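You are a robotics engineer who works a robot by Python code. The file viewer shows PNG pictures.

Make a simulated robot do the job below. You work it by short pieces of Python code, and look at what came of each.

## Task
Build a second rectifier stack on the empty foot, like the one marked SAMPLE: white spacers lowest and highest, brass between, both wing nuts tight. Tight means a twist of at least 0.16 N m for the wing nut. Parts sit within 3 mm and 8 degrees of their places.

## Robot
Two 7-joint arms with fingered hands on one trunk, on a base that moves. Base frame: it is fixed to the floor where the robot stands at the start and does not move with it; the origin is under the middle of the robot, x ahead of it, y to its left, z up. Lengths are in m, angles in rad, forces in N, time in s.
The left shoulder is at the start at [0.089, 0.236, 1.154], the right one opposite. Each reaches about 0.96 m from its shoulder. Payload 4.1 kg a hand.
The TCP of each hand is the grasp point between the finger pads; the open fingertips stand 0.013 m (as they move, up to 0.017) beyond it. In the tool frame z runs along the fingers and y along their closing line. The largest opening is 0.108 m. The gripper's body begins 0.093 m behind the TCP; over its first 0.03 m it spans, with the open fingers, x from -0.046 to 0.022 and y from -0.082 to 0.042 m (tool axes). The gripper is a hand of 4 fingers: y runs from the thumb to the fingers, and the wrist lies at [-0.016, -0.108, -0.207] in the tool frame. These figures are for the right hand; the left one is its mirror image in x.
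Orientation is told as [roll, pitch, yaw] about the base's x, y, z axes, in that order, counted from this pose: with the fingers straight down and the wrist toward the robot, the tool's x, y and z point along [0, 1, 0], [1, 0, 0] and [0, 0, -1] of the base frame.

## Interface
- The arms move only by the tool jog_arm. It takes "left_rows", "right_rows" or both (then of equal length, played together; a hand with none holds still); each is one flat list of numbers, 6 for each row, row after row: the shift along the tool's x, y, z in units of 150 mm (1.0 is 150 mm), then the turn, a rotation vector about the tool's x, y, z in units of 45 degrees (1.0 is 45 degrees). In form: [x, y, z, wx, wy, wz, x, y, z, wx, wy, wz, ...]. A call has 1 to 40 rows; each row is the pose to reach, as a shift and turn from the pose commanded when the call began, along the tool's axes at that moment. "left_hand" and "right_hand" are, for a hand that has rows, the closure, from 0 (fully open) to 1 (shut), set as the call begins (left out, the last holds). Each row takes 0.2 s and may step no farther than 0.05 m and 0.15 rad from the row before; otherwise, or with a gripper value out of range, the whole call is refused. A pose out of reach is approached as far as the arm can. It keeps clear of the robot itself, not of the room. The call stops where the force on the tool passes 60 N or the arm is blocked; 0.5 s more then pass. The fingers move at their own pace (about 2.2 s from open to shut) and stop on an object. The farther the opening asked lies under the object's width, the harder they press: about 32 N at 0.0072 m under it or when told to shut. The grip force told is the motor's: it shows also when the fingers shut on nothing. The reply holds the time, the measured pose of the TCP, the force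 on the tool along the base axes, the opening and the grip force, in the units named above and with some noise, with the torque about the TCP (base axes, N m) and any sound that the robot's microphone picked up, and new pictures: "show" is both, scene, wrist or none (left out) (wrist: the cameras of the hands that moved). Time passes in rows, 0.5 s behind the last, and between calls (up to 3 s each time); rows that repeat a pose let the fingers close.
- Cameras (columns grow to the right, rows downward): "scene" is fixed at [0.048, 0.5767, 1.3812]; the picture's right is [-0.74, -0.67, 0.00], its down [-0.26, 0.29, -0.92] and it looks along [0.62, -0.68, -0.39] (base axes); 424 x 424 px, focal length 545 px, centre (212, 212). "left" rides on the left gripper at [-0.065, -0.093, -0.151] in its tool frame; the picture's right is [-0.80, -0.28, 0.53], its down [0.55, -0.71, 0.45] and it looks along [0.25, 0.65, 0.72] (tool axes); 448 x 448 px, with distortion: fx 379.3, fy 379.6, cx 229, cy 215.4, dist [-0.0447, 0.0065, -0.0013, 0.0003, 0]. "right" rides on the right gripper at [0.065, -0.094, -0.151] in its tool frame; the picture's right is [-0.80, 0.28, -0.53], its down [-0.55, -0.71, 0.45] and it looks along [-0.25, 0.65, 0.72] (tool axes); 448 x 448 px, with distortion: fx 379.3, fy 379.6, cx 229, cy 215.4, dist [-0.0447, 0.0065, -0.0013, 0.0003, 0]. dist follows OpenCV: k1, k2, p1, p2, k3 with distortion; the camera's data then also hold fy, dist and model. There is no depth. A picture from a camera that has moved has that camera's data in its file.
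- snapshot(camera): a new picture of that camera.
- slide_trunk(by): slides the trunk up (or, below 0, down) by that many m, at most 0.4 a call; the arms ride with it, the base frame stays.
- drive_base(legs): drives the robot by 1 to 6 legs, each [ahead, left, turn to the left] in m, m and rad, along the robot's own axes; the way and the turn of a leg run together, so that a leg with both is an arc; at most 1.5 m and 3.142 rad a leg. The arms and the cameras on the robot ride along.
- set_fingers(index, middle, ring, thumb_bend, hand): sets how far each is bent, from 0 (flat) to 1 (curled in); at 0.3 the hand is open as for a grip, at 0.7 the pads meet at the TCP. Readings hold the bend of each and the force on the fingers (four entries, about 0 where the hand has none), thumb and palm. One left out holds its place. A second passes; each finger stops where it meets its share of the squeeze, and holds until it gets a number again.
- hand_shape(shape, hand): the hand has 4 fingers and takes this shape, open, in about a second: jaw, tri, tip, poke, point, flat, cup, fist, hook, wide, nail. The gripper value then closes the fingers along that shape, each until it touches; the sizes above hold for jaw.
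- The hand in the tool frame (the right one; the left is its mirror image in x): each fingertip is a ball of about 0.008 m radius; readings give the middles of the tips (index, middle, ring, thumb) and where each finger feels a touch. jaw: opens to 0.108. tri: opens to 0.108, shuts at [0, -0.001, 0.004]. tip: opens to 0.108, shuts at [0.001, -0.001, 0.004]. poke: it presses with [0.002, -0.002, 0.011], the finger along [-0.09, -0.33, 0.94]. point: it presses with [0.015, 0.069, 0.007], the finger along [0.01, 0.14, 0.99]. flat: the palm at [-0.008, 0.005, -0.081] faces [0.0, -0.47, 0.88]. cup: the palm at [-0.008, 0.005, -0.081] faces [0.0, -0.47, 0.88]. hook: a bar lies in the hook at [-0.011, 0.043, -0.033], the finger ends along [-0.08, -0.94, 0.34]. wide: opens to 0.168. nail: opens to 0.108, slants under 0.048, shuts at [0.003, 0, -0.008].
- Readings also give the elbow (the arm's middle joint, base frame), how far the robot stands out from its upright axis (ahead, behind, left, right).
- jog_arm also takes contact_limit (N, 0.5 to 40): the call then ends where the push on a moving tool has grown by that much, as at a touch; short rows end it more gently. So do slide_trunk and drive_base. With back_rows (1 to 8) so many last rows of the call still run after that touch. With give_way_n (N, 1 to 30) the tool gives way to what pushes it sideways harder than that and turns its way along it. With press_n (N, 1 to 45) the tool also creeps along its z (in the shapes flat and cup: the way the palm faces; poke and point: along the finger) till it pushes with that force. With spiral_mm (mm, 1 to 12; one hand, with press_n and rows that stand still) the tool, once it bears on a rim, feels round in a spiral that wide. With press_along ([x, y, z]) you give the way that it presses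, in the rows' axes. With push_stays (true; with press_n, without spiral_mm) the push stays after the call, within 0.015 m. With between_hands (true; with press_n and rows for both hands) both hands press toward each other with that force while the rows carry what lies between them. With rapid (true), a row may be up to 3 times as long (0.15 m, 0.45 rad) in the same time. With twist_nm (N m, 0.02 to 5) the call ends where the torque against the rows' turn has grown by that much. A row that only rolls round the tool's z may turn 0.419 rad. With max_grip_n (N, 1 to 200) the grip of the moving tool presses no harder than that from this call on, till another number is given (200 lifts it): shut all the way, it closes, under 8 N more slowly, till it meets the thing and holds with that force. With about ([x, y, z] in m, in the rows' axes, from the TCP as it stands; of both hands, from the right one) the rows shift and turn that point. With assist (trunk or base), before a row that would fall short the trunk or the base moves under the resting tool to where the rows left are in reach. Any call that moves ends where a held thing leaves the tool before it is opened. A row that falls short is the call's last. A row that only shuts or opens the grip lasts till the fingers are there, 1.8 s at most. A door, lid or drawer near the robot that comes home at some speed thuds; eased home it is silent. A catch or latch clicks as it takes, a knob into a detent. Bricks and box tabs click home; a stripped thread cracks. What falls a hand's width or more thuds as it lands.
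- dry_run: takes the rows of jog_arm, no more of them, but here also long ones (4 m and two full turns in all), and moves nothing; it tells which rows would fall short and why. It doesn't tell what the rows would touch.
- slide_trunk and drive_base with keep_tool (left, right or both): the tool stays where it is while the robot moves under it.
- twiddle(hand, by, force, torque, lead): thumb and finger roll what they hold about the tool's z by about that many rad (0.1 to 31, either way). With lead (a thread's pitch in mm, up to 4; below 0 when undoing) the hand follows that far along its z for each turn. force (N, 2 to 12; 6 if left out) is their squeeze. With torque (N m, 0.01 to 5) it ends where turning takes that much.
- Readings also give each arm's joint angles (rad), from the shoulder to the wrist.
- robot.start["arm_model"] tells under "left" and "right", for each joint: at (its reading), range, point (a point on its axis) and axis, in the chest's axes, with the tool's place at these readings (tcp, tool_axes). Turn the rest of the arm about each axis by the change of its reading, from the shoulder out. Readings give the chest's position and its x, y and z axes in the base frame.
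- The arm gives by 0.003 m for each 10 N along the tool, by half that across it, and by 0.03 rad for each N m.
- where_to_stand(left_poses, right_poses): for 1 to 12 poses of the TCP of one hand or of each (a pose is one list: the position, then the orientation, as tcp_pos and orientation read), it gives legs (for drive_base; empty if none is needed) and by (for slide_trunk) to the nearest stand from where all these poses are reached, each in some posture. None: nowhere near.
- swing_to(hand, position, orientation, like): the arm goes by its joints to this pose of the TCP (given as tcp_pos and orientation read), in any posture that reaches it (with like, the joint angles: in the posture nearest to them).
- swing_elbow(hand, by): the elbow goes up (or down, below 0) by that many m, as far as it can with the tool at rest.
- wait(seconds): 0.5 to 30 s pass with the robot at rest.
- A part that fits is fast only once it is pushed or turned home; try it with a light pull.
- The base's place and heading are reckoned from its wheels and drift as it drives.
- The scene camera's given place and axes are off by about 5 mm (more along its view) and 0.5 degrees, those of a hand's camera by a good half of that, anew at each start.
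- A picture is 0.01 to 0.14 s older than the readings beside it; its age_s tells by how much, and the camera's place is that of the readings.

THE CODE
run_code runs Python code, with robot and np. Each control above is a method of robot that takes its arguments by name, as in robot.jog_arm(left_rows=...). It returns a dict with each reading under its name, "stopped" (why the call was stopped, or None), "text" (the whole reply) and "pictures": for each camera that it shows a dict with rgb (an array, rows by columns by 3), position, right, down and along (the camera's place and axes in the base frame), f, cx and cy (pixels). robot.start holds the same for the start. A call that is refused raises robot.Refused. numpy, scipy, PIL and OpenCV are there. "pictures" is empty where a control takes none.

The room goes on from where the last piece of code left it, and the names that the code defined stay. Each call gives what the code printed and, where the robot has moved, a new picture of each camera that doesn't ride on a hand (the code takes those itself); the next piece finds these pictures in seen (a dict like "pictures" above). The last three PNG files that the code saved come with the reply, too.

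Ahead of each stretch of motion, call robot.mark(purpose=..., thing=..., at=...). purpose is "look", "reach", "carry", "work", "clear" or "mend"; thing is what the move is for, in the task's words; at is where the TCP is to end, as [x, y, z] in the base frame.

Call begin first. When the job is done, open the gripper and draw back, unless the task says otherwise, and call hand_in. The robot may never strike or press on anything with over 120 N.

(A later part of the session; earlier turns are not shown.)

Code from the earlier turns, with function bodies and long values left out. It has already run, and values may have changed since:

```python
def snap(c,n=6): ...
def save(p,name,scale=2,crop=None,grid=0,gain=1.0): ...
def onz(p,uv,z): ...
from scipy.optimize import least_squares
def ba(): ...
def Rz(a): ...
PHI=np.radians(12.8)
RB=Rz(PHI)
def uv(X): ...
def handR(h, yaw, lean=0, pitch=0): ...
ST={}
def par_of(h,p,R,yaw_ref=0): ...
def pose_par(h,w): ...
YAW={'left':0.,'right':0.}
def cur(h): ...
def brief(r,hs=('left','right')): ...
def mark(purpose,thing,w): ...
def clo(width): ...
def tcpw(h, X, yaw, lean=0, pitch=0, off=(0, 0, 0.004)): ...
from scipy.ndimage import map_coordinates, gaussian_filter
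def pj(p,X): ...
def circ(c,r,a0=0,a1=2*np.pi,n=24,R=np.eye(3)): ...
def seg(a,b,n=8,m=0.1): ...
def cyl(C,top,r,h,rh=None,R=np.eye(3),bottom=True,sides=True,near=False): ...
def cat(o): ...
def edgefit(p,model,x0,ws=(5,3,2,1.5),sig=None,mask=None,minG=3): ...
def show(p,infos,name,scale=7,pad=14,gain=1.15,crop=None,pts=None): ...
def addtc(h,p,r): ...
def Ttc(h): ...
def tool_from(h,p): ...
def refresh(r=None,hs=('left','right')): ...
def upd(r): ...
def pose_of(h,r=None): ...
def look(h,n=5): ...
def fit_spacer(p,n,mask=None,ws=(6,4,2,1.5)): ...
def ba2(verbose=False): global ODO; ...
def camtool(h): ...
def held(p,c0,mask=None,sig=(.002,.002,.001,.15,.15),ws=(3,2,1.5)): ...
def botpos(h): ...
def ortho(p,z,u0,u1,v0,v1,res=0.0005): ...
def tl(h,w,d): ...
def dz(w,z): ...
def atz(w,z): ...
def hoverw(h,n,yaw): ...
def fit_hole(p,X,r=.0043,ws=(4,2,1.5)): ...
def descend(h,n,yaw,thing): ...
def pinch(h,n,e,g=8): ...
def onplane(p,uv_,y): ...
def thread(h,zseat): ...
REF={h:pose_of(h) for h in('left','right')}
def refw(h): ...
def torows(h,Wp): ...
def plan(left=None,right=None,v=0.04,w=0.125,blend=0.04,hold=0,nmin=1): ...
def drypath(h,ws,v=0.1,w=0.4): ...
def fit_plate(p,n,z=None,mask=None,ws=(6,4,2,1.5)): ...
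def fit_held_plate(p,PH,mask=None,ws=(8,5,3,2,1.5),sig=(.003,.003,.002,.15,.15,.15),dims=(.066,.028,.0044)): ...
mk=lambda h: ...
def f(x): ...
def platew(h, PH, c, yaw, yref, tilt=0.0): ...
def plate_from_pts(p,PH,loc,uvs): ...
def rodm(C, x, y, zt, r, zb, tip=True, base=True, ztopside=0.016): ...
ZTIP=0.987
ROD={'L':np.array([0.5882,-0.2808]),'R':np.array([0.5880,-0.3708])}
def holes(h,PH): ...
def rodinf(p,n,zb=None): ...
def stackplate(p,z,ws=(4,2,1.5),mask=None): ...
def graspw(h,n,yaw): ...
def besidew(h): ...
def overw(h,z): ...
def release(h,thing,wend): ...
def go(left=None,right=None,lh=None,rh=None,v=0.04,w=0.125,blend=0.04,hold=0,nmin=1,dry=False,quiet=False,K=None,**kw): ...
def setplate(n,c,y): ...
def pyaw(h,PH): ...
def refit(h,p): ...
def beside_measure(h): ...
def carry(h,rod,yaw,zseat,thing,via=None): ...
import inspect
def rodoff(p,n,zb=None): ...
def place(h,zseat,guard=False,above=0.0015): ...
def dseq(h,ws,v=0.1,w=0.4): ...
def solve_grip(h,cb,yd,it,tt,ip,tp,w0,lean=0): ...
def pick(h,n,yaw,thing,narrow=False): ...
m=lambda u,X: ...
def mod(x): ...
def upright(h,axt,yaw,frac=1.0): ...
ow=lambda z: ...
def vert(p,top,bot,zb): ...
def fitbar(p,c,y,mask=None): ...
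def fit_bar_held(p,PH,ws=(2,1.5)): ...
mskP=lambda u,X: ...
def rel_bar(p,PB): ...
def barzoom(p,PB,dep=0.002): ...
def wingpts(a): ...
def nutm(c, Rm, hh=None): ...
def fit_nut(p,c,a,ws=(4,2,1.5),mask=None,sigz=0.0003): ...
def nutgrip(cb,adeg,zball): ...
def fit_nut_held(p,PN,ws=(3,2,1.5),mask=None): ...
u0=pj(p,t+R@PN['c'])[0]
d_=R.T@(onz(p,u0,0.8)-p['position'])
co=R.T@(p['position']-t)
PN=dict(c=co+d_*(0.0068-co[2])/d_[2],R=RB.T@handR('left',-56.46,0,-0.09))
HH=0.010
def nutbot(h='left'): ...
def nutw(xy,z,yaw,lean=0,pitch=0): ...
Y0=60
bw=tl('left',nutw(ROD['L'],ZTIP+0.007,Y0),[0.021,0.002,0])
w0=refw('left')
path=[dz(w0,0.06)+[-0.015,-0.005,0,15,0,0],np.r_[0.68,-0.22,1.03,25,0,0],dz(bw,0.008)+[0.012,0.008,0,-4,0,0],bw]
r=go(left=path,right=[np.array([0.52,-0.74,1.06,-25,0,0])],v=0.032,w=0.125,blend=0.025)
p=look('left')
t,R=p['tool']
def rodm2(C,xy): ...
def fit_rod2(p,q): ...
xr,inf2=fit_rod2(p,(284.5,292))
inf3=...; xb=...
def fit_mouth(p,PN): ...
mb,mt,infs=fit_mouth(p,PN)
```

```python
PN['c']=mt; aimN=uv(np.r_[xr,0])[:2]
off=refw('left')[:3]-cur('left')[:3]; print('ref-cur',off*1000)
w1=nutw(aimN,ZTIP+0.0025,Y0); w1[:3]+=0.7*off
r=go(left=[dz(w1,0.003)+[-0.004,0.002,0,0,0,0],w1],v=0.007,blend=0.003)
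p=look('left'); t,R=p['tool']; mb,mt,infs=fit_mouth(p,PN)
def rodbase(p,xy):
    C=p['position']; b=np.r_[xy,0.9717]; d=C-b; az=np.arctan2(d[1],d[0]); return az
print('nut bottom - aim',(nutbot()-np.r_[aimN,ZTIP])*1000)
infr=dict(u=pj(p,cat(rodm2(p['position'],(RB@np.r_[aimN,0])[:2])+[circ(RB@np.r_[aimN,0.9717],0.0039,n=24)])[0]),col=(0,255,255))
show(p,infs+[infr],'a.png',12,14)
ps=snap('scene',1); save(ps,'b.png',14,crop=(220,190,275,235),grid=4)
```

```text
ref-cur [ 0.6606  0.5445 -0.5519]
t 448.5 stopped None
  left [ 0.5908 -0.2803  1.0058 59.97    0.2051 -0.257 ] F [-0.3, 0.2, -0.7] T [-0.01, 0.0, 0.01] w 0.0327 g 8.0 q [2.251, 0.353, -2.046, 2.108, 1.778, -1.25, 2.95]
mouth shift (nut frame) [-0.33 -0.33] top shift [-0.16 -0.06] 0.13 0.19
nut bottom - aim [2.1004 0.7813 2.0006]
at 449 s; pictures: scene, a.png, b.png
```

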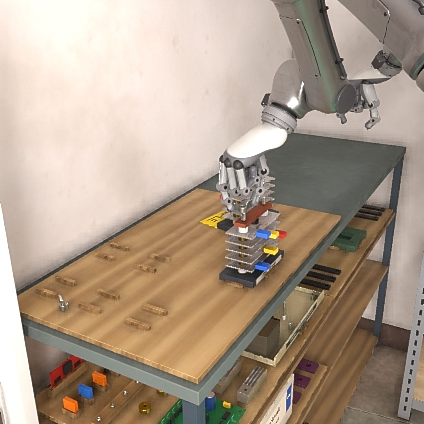

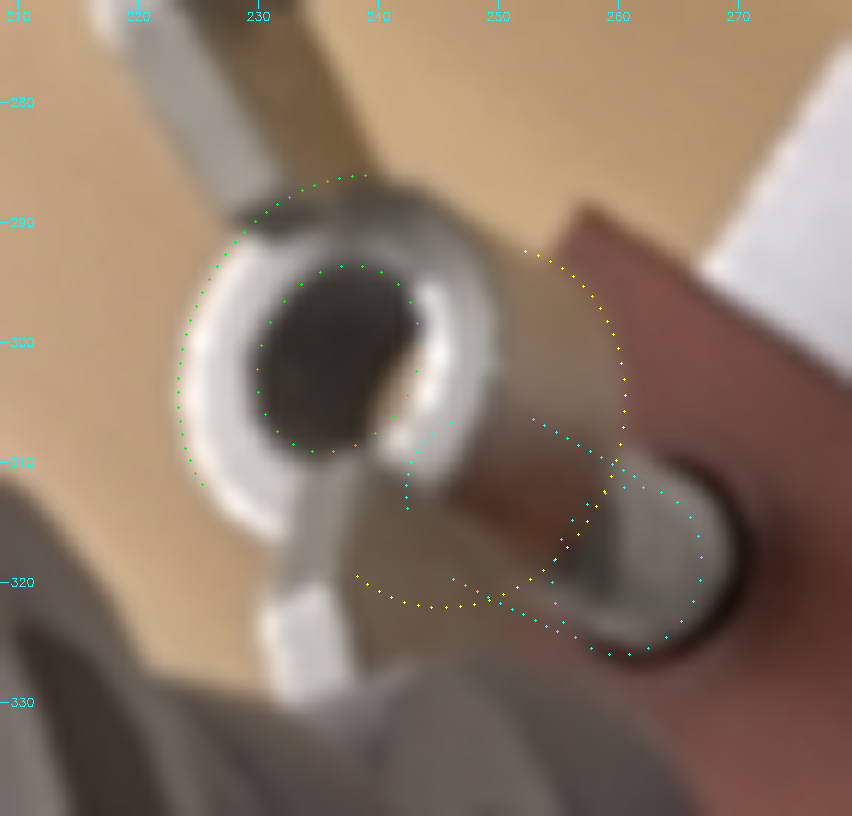

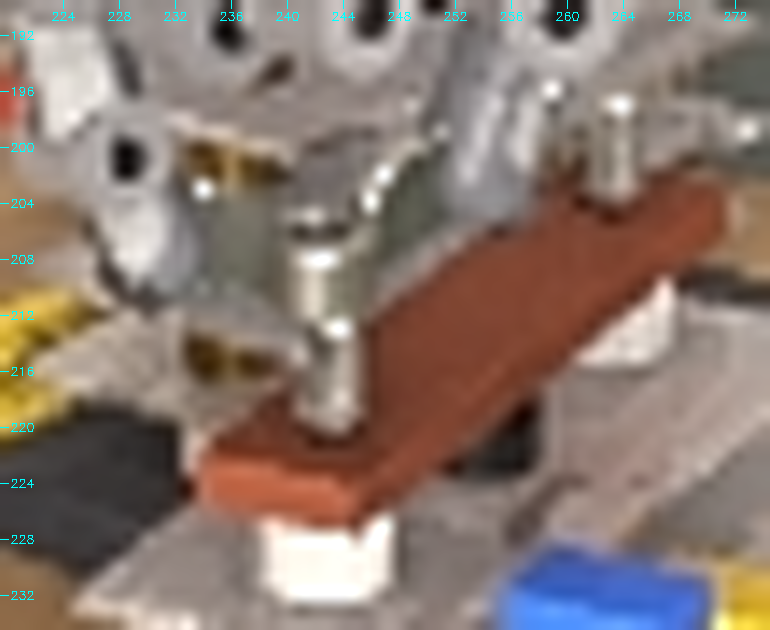

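```python
def fit_base(p,xy0,zb=0.9717,umin=None,ws=(3,2,1.2)):
    C=p['position']; b=RB@np.r_[xy0,zb]; d=C-b; az=np.arctan2(d[1],d[0]); e=np.array([-np.sin(az),np.cos(az),0])*0.0040
    def mod(x):
        bb=np.r_[x,zb]; return [circ(bb,0.0040,az-1.4,az+1.4,24)]+[seg(bb+s*e+[0,0,.001],bb+s*e+[0,0,0.005],5) for s in(1,-1)]
    x,inf=edgefit(p,mod,b[:2],ws=ws,mask=umin); inf['col']=(0,255,255); return uv(np.r_[x,0])[:2],inf
rb,infb=fit_base(p,aimN+[0.0006,0.0002]); print('rod base - aim',(rb-aimN)*1000,infb['med'],infb['n'])
nb=uv(t+R@mb); print('mouth - rod',(nb-np.r_[rb,ZTIP])*1000)
show(p,infs+[infb],'a.png',12,14)
```

```text
rod base - aim [ 1.0069 -0.6933] 0.1086058770476883 33
mouth - rod [1.2074 1.0278 2.0027]
at 449 s; pictures: a.png
```

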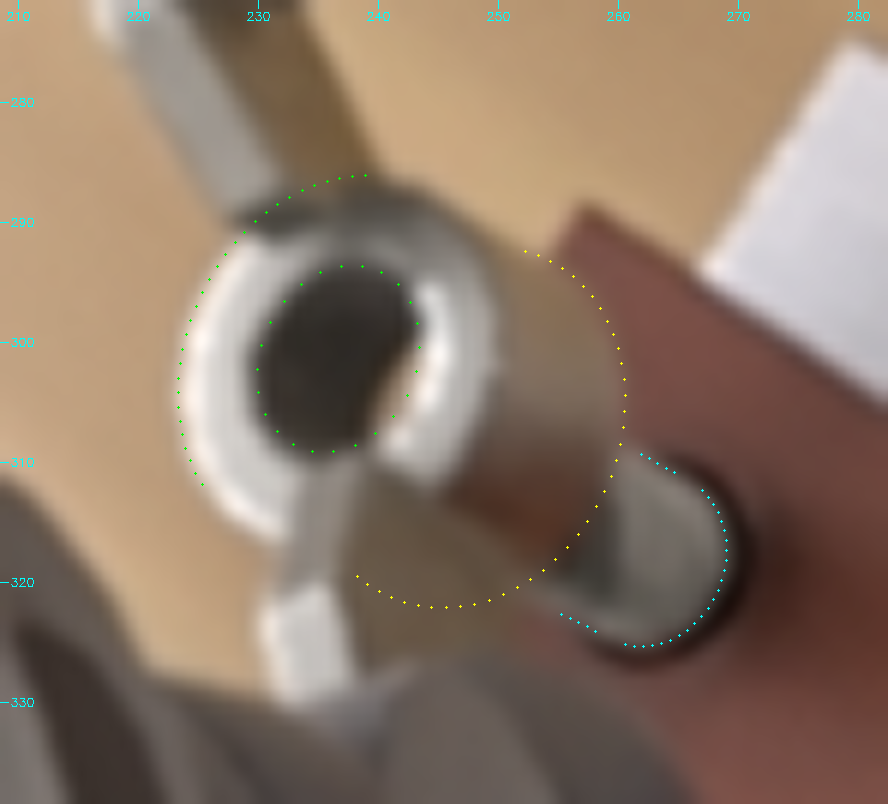

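```python
w=refw('left'); w[0]-=0.0011; w[1]-=0.0009
r=go(left=[dz(w,-0.0004),dz(w,-0.009)],v=0.0015,blend=0.0004,contact_limit=2.5); print(r.get('left_touch'),r['left_finger forces'])
def nutcheck(xy,name='a.png',zb=0.9717):
    global p,t,R,mb,mt
    p=look('left'); t,R=p['tool']; mb,mt,infs=fit_mouth(p,PN); ub=pj(p,t+R@mb)[0]
    rb,infb=fit_base(p,xy,umin=lambda u,X:np.hypot((u[:,0]-ub[0])/14.5,(u[:,1]-ub[1])/16)>1.05)
    print('mouth - rod',((uv(t+R@mb)-np.r_[rb,ZTIP])*1000).round(1),'rod-nominal',((rb-xy)*1000).round(1),round(infb['med'],2),infb['n']); show(p,infs+[infb],name,12,14); return rb
rb=nutcheck(aimN)
ps=snap('scene',1); save(ps,'b.png',14,crop=(220,190,275,235),grid=4)
```

```text
t 451.0 stopped None
  left [ 0.5887 -0.2811  0.9959 59.864   0.014  -0.2174] F [0.0, -0.6, -0.1] T [-0.01, -0.01, 0.02] w 0.0335 g 8.0 q [2.236, 0.335, -2.053, 2.105, 1.763, -1.244, 2.967]
[[-0.0005, 0.0195, 0.0041], None, None, [0.0012, -0.0188, 0.0038]] [7.5, 0.1, 0.0, 0.1, 7.5, 0.1]
mouth shift (nut frame) [-0.38  0.05] top shift [-0.29  0.21] 0.1 0.27
mouth - rod [-0.4 -0.3 -7.9] rod-nominal [0. 0.] 9 0
at 451 s; pictures: scene, a.png, b.png
```

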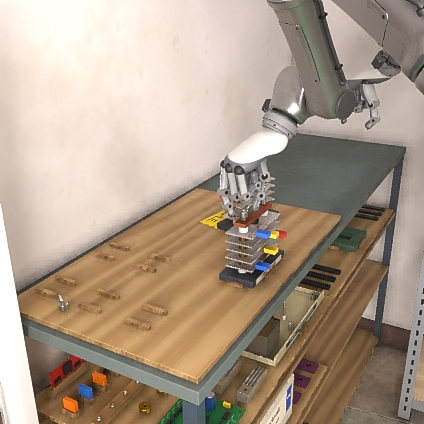

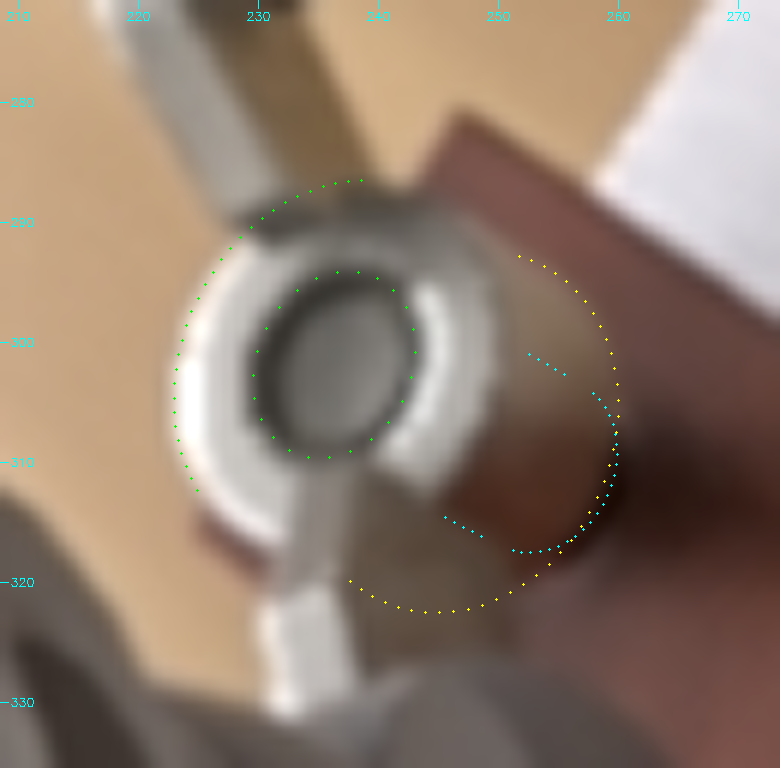

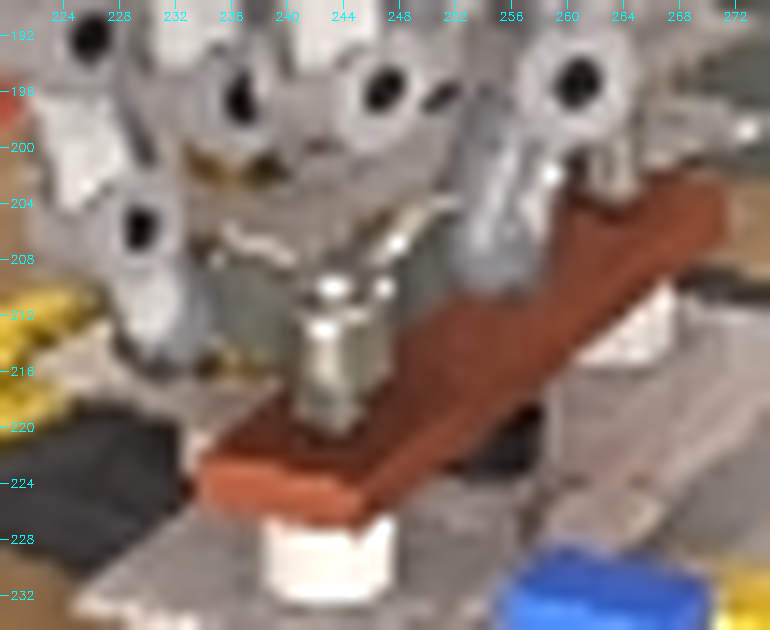

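```python
w=refw('left')
mark('work','wing nut',dz(w,-0.007))
r=go(left=[dz(w,-0.008)],v=0.0012,contact_limit=2.5); print(r.get('left_touch'),r['left_finger forces'])
rb=nutcheck(aimN); print('gap to bar',(nutbot()[2]-0.9717)*1000)
ps=snap('scene',1); save(ps,'b.png',14,crop=(220,190,275,235),grid=4)
```

```text
t 452.7 stopped stopped in row 6 (left hand): the force on the tool changed by as much as was asked; the commanded pose now lies on the row's line, as far along as the tool got
  left [ 0.5888 -0.2826  0.9934 59.8501  0.0361 -0.1156] F [-1.1, 0.4, 0.4] T [0.01, -0.01, -0.02] w 0.0331 g 7.8 q [2.232, 0.333, -2.056, 2.103, 1.758, -1.243, 2.971]
[[-0.0001, 0.0193, 0.004], None, None, [0.0006, -0.0188, 0.0019]] [7.2, 0.1, 0.1, 0.1, 7.4, 0.0]
mouth shift (nut frame) [-0.27  0.3 ] top shift [-0.46  0.46] 0.12 0.39
mouth - rod [ -0.4  -1.5 -10.4] rod-nominal [0. 0.] 9 0
gap to bar 4.921732511037558
at 453 s; pictures: scene, a.png, b.png
```

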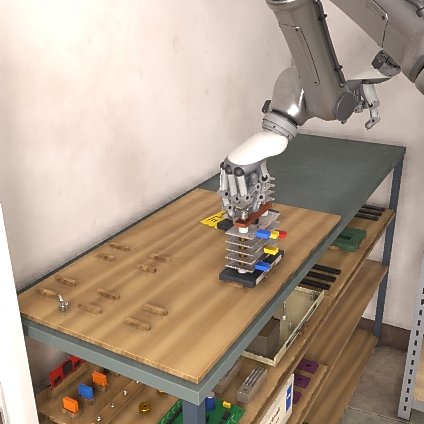

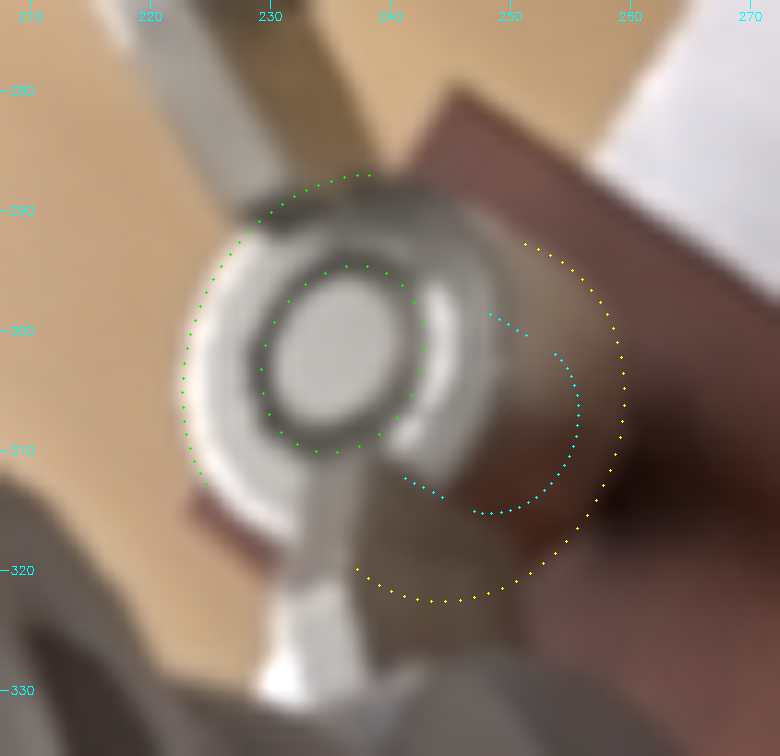

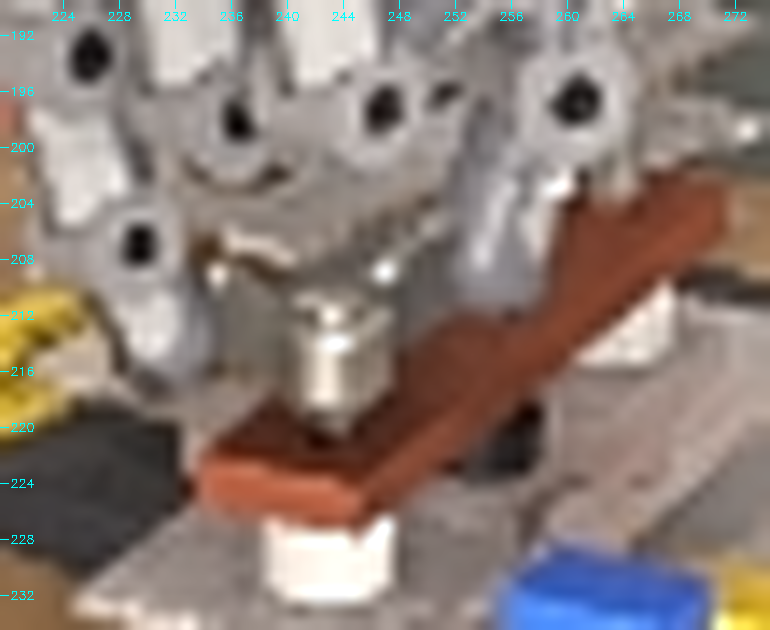

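```python
def roll(deg,n,ab=None,ease=True,hold=0,**kw):
    s=np.arange(1,n+1)/n
    if ease:
        v=np.minimum(1,np.minimum(np.arange(1,n+1),np.arange(n,0,-1))/2.5); s=np.cumsum(v)/v.sum()
    rows=[]
    for k in list(s)+[1.0]*hold: rows+=[0,0,0,0,0,float(k*deg/45)]
    ab=PN['c']*[1,1,0] if ab is None else ab
    y0=cur('left')[3]
    r=upd(robot.jog_arm(left_rows=rows,about=[float(x) for x in ab],**kw))
    frac=1.0
    if r['stopped']:
        import re
        m=re.search(r'row (\d+)',r['stopped']); frac=s[min(int(m.group(1)),n)-1] if m else 0.5
    YAW['left']=y0-deg*frac; m_=cur('left'); YAW['left']=m_[3]; REF['left']=pose_par('left',m_); brief(r,['left'])
    snd=[l for l in r['text'].split('\n') if 'sound' in l.lower() or 'heard' in l.lower()]
    if snd: print('SOUND',snd)
    return r
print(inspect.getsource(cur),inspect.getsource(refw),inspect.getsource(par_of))
z0=nutbot()[2]
r=roll(355,34,press_n=2,twist_nm=0.15); print(r['text'][:900])
print(r.get('left_touch'),r['left_finger forces'])
rb=nutcheck(aimN); print('gap to bar',(nutbot()[2]-0.9717)*1000)
ps=snap('scene',1); save(ps,'b.png',14,crop=(220,190,275,235),grid=4)
```

```text
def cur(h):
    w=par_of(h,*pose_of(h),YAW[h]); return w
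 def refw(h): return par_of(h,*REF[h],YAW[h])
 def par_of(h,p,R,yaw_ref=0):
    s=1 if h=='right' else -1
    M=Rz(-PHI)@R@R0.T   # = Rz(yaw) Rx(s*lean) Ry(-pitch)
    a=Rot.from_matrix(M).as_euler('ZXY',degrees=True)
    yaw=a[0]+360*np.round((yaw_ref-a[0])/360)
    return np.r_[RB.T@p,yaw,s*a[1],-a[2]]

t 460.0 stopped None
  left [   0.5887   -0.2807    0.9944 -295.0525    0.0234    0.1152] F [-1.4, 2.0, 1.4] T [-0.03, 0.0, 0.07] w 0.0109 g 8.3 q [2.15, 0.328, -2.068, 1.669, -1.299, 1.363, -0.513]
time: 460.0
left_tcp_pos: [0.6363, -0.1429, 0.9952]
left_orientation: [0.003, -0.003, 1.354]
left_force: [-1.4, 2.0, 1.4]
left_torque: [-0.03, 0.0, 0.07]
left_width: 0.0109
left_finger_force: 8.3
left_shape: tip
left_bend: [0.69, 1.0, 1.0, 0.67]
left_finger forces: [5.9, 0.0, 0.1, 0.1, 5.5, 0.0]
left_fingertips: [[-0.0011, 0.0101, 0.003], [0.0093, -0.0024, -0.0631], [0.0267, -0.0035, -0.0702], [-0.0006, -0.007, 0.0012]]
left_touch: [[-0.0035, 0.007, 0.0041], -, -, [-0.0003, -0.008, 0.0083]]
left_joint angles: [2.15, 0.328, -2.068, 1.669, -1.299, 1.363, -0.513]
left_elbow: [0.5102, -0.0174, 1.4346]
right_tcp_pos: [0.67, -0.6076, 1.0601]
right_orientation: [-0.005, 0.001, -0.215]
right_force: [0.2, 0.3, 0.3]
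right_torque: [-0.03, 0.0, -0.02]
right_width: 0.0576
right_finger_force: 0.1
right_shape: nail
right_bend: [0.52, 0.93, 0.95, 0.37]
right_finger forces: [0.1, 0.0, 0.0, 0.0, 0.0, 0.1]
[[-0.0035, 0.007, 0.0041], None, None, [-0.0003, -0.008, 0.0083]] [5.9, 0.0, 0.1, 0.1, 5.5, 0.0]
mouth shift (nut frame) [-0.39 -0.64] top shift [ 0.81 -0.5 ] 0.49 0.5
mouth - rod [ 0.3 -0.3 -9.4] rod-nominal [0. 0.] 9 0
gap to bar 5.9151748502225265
at 460 s; pictures: scene, a.png, b.png
```

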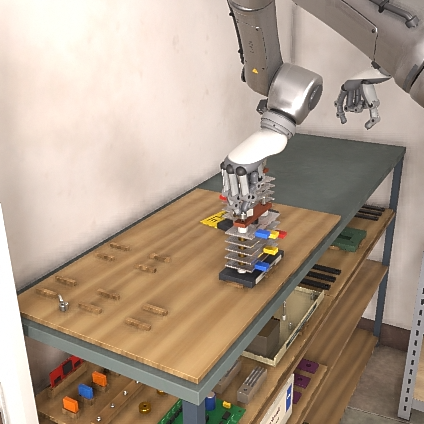

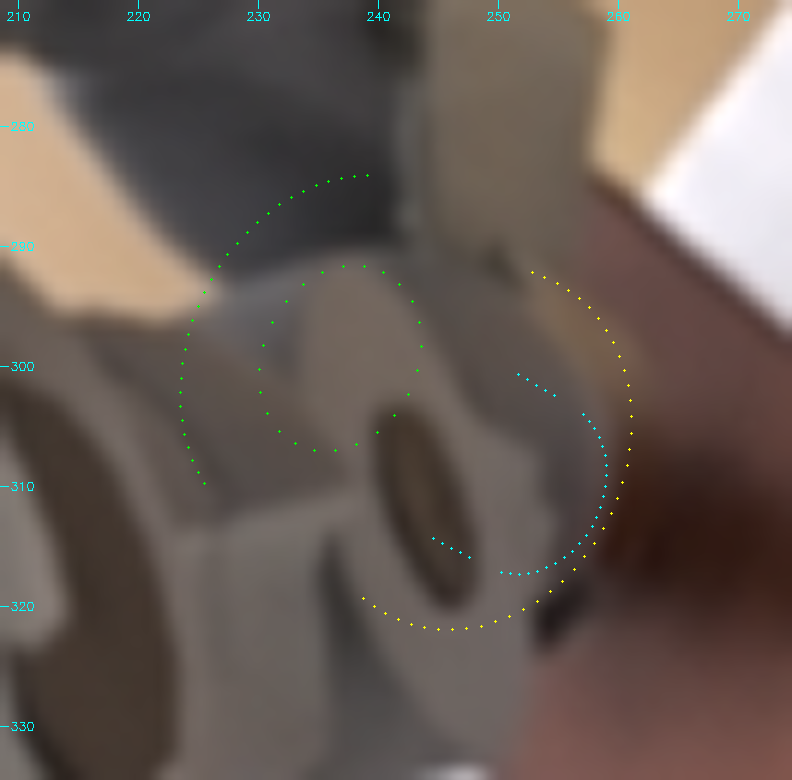

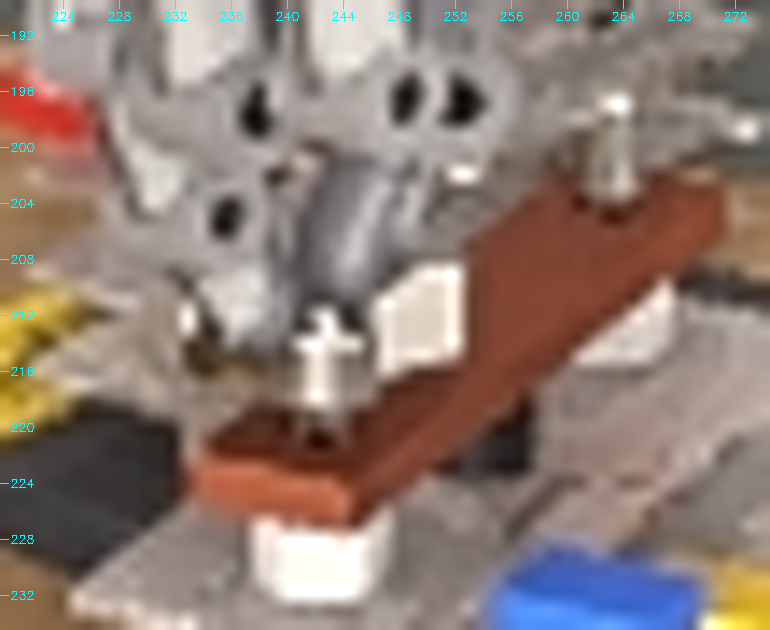

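```python
save(p,'a.png',5,crop=(170,230,350,400),grid=10,gain=1.4)
save(ps,'b.png',6,crop=(195,165,315,295),grid=10)
print(r['text'][900:])
```

```text
right_fingertips: [[0.0, 0.0364, -0.0026], [-0.0097, -0.0039, -0.051], [-0.0273, -0.0069, -0.06], [-0.0035, -0.037, -0.0041]]
right_joint angles: [2.138, 2.056, -2.119, 2.246, -1.951, 1.148, -2.044]
right_elbow: [0.3318, -0.8351, 1.3223]
left joints allow a turn about the tool's z of: [4.014, -6.283]
trunk travel left (down, up): [-0.722, 0.218]
robot x, y, heading: [0.1399, -0.2559, 0.224]
stands out: [0.564, 0.289, 0.305, 0.684]
chest position: [0.143, -0.2613, 1.2148]
chest axes: [[0.9753, 0.2207, -0.0031], [-0.2207, 0.9753, 0.0019], [0.0034, -0.0012, 1.0]]
at 460 s; pictures: a.png, b.png
```

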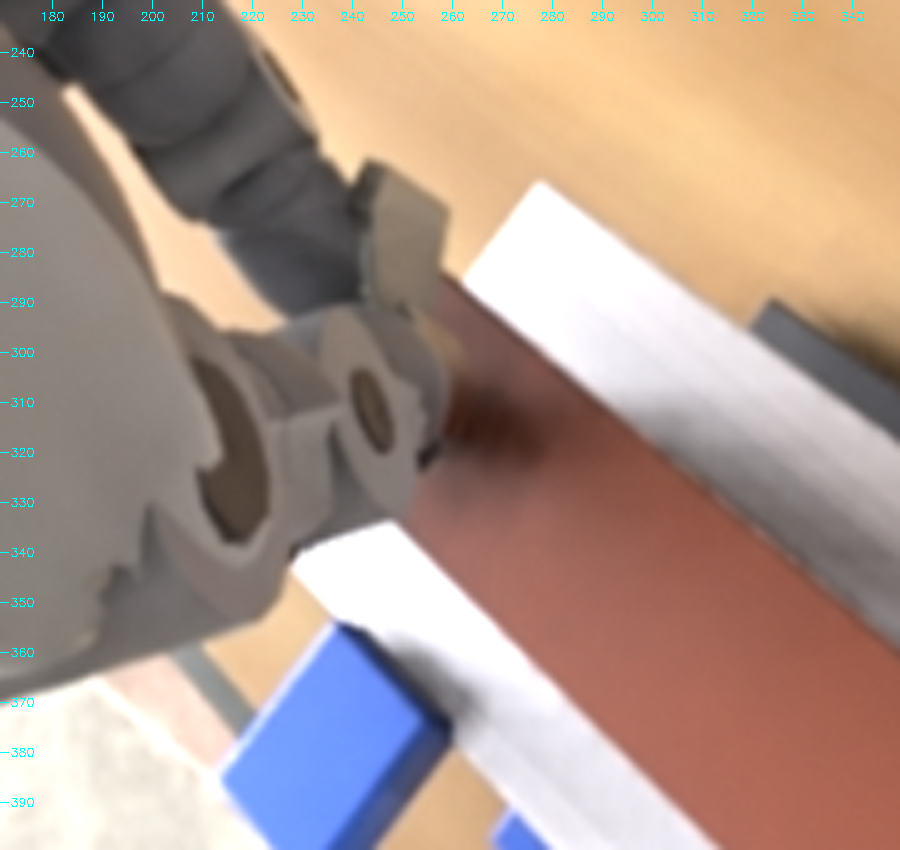

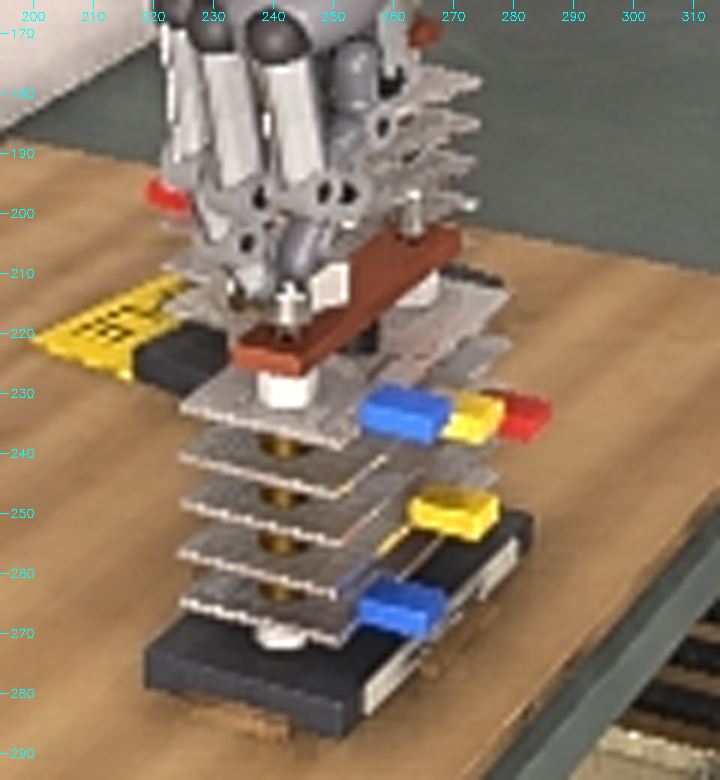

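```python
p0=robot.start['pictures']['scene']
import PIL.Image as Im
def avgsnap(cam,n=6):
    q=snap(cam,n); return q
pn=avgsnap('scene')
A=np.asarray(p0['rgb'],float); B=np.asarray(pn['rgb'],float)
cr=(slice(190,295),slice(210,295))
im=np.hstack([A[cr],B[cr]]).clip(0,255).astype(np.uint8); Im.fromarray(im).resize((im.shape[1]*6,im.shape[0]*6),Im.BICUBIC).save('a.png')
def shift(A,B,box):
    x0,y0,x1,y1=box; ga=A.mean(2); gb=B.mean(2); yy,xx=np.mgrid[y0:y1,x0:x1].astype(float)
    f=lambda q:(map_coordinates(gb,[yy+q[1],xx+q[0]],order=3)*q[2]+q[3]-ga[y0:y1,x0:x1]).ravel()
    return least_squares(f,[0,0,1,0],loss='soft_l1',f_scale=5).x[:2].round(2)
print('foot near-left corner',shift(A,B,(215,274,232,286)),'foot near corner',shift(A,B,(243,277,262,291)),'label',shift(A,B,(262,262,284,278)),'sample card',shift(A,B,(200,212,220,226)),'strip',shift(A,B,(120,315,155,335)))
X=onz(p,(243.8,263.0),nutbot()[2]+0.0192); print('wing tip rel rod',(uv(X)[:2]-aimN)*1000,np.degrees(np.arctan2(*(uv(X)[:2]-aimN)[::-1])))
```

```text
foot near-left corner [-0.32  0.24] foot near corner [-0.51 -0.29] label [ 0.13 -0.31] sample card [-0.02  0.03] strip [-0.16  0.19]
wing tip rel rod [17.5384  4.0428] 12.980619224189264
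at 460 s; pictures: a.png
```

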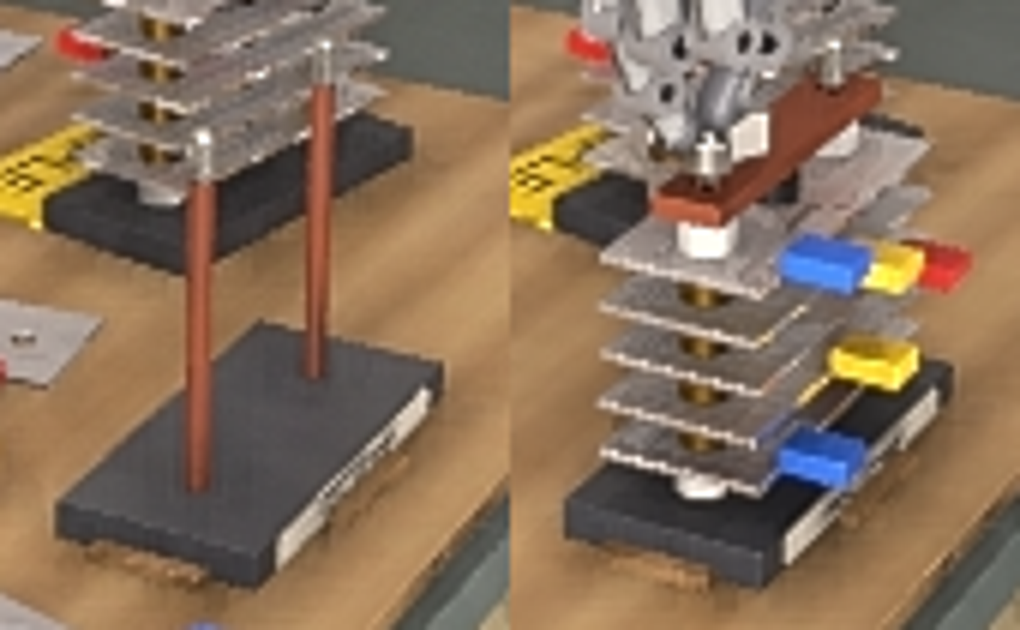

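```python
r=go(left=[refw('left')],lh=clo(0.028),hold=1); print(r['left_fingertips'],r.get('left_touch'))
p=look('left'); save(p,'a.png',9,crop=(200,250,300,345),grid=5,gain=1.3)
ps=snap('scene',4); save(ps,'b.png',14,crop=(220,190,275,235),grid=4)
```

```text
t 461.9 stopped None
  left [   0.5887   -0.281     0.994  -294.9256    0.0904    0.1567] F [-0.5, 0.6, 0.1] T [0.0, 0.0, -0.01] w 0.032 g 0.1 q [2.15, 0.328, -2.07, 1.669, -1.299, 1.363, -0.51]
[[0.0002, 0.0227, 0.0039], [0.0091, -0.0051, -0.053], [0.0269, -0.0066, -0.0597], [0.0011, -0.0229, 0.0037]] None
at 462 s; pictures: scene, a.png, b.png
```

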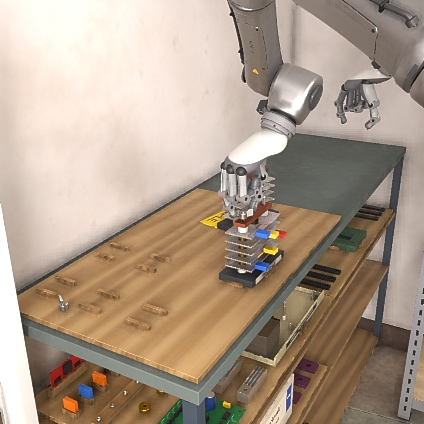

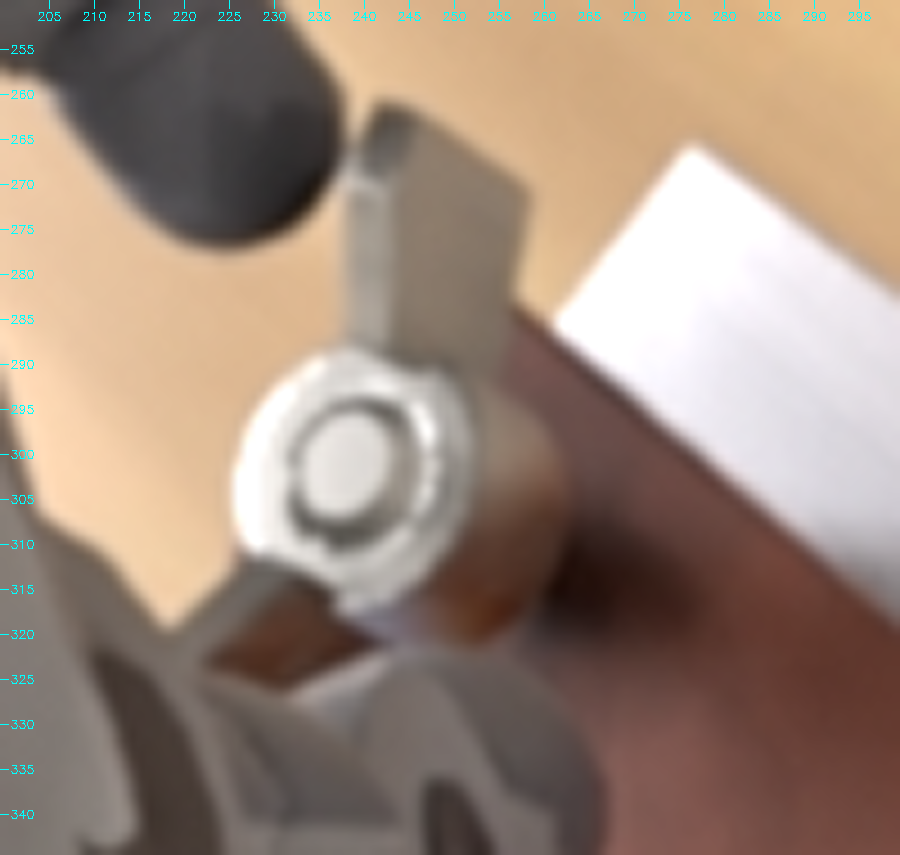

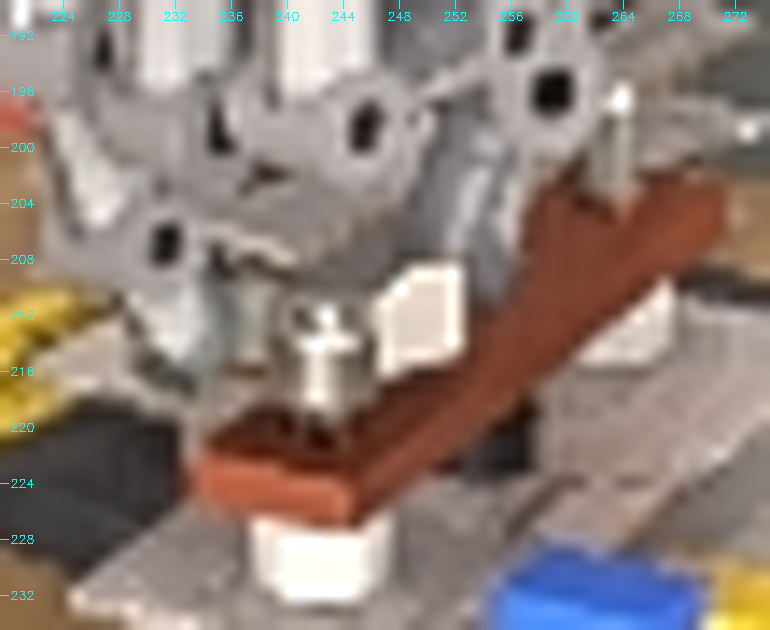

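```python
def nut_state(p,xy,zt,a,name='a.png',ws=(4,2.5,1.5)):
    # xy: bench guess of the axis, zt: guess of the hub's top, a: wing angle (bench, deg); the rod's flat top is at ZTIP
    C=p['position']; c0=RB@np.r_[xy,zt]; u0=pj(p,c0)[0]
    t,R=p['tool']; tips=np.array(ST['left_fingertips']); ut=pj(p,t+R@tips[3])[0]
    def mod(x):
        c=np.r_[x[:2],zt]; o=nutm(c,Rz(x[2])); d=C-c; az=np.arctan2(d[1],d[0]); return [circ(c,.0081,az+np.pi-1.5,az+np.pi+1.5,24)]+o[2:]+[circ(c-[0,0,HH],.008,az-1.5,az+1.5,24)]
    x,inf=edgefit(p,mod,np.r_[c0[:2],np.radians(a)+PHI],ws=ws,mask=lambda u,X:u[:,1]<ut[1]-16,sig=np.array([.003,.003,.3]))
    c=np.r_[x[:2],zt]; uc=pj(p,c)[0]
    y,inf2=edgefit(p,lambda y:[circ(c+[y[0],y[1],y[2]],y[3],n=24)],np.array([0,0,ZTIP-zt+1e-4,.0029]),ws=(1.5,1.2),sig=np.array([.00003,.00003,.003,.0001])); inf2['col']=(255,0,0)
    print('axis',((uv(c)[:2]-xy)*1000).round(1),'wing',round(np.degrees(x[2]-PHI),1),'rod above hub',round(y[2]*1000,2),'r',round(y[3]*1000,2),'med',round(inf['med'],2),round(inf2['med'],2),'in tool',(R.T@(c-t)*1000).round(1))
    show(p,[inf,inf2],name,10,10,1.2); return uv(c)[:2],np.degrees(x[2]-PHI),y[2]
ax,aw,pr=nut_state(p,aimN+[0.001,0],0.986,15)
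```

```text
axis [-0.6 -0.6] wing 18.3 rod above hub 0.99 r 2.89 med 0.31 0.13 in tool [ 1.4 -0.5  8. ]
at 462 s; pictures: a.png
```

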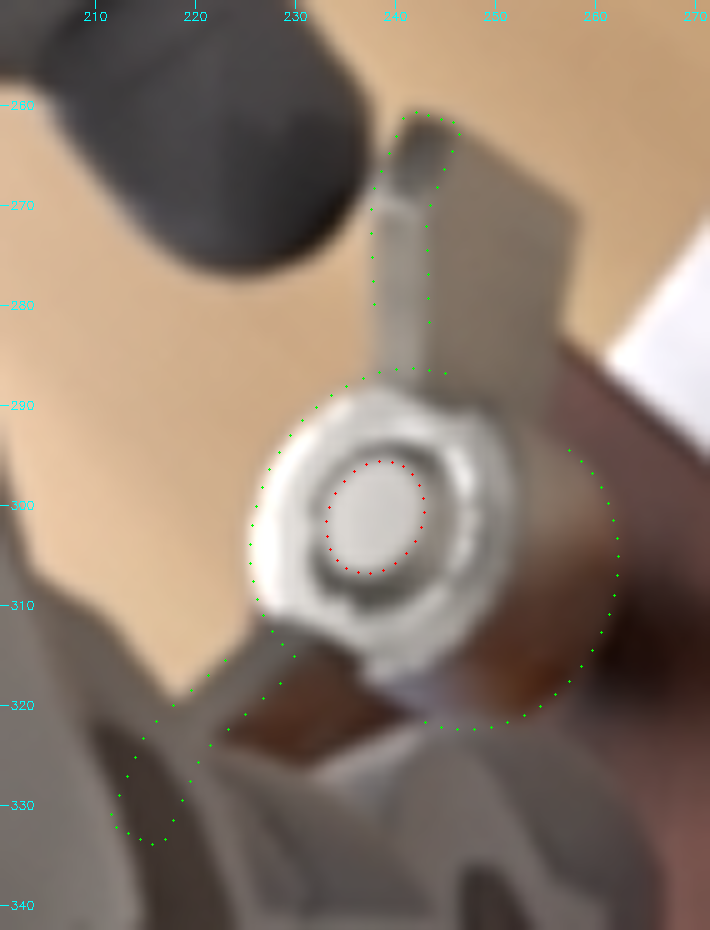

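```python
import re
def roll(deg,rate=0.2,ab=(0.001,-0.0003,0),down=0.0,hold=0,dry=False,shift=(0,0),**kw):
    # turn about the tool's z (positive = clockwise from above); the first rows may also sink / shift
    tot=np.radians(abs(deg)); steps=[]; acc=0; lead=[0.06,0.12,0.14]
    while acc<tot-1e-9:
        k=len(steps); st=min(lead[k] if k<3 else rate,rate,max(0.05,0.5*(tot-acc)),tot-acc); steps.append(st); acc+=st
    s=np.cumsum(steps)*np.sign(deg); rows=[]
    for i,k in enumerate(list(s)+[s[-1]]*hold):
        f=min(1,(i+1)/3); rows+=[f*shift[0]/0.15,f*shift[1]/0.15,f*down/0.15,0,0,float(k/(np.pi/4))]
    rows=[float(x) for x in rows]
    if dry: r=robot.dry_run(left_rows=rows); print(len(s),r['text'].split('\nleft fingertips')[0][:300]); return r
    y0=cur('left')[3]
    r=upd(robot.jog_arm(left_rows=rows,about=[float(x) for x in ab],**kw)); done=s[-1]
    if r['stopped']:
        m=re.search(r'row (\d+)',r['stopped']); done=s[min(int(m.group(1)),len(s))-1] if m else s[-1]/2
    YAW['left']=y0-np.degrees(done); m_=cur('left'); YAW['left']=m_[3]; REF['left']=pose_par('left',m_); brief(r,['left'])
    snd=[l for l in r['text'].split('\n') if 'sound' in l.lower() or 'heard' in l.lower()]
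    if snd: print('SOUND',snd)
    print(r['left_finger forces'],r.get('left_touch'),r["left joints allow a turn about the tool's z of"]); return r
roll(215,down=0.0025,dry=True)
r=roll(215,down=0.0025,rate=0.2,left_hand=clo(0.020),twist_nm=0.1,hold=1)
p=look('left'); save(p,'b.png',7,crop=(190,240,310,355),grid=5,gain=1.3)
```

```text
23 every row is in reach
t 466.5 stopped stopped in row 21 (left hand): the held thing left the tool; the commanded pose is now the measured one
  left [   0.5871   -0.279     0.9924 -495.5211   -0.5865    0.2695] F [0.6, -1.9, 0.7] T [0.03, -0.01, 0.03] w 0.0203 g 0.0 q [2.222, 0.403, -2.389, 1.599, -2.831, -0.937, -2.154]
[0.8, 0.0, 0.0, 0.1, 0.0, 0.0] [[-0.0047, 0.0138, 0.0041], None, None, None] [0.524, -6.283]
at 466 s; pictures: scene, b.png
```

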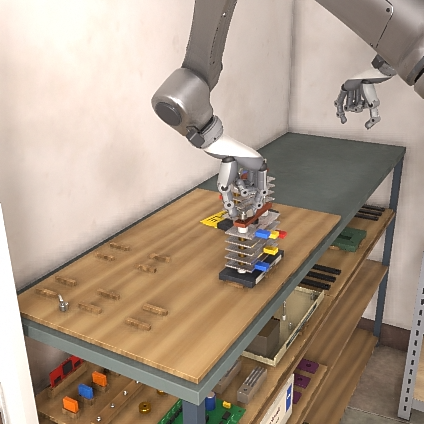

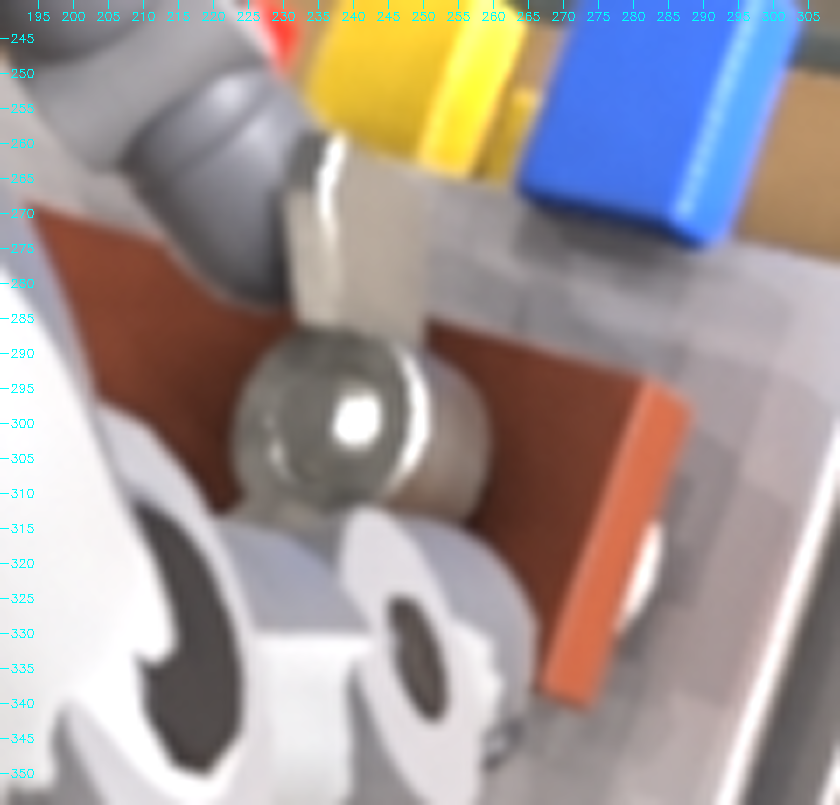

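```python
p=look('left'); 
def cstretch(p,name,crop,scale=14):
    a=np.asarray(p['rgb'],float)[crop[1]:crop[3],crop[0]:crop[2]]; g=np.log(a+10); lo,hi=np.percentile(g,2),np.percentile(g,90); im=((g-lo)/(hi-lo)*255).clip(0,255).astype(np.uint8)
    q=dict(p); full=np.zeros_like(np.asarray(p['rgb'])).astype(np.uint8); full[crop[1]:crop[3],crop[0]:crop[2]]=im; q['rgb']=full; save(q,name,scale,crop=crop,grid=5)
q=snap('left',8); cstretch(q,'b.png',(215,278,270,325))
ax2,aw,pr=nut_state(p,ax,0.9853,-495.5-35)
ps=snap('scene',6); save(ps,'c.png',14,crop=(220,190,275,235),grid=4)
```

```text
axis [ 0.8 -0.5] wing -529.4 rod above hub 2.37 r 2.67 med 0.21 0.16 in tool [2.2 0.9 7.1]
at 466 s; pictures: b.png, a.png, c.png
```

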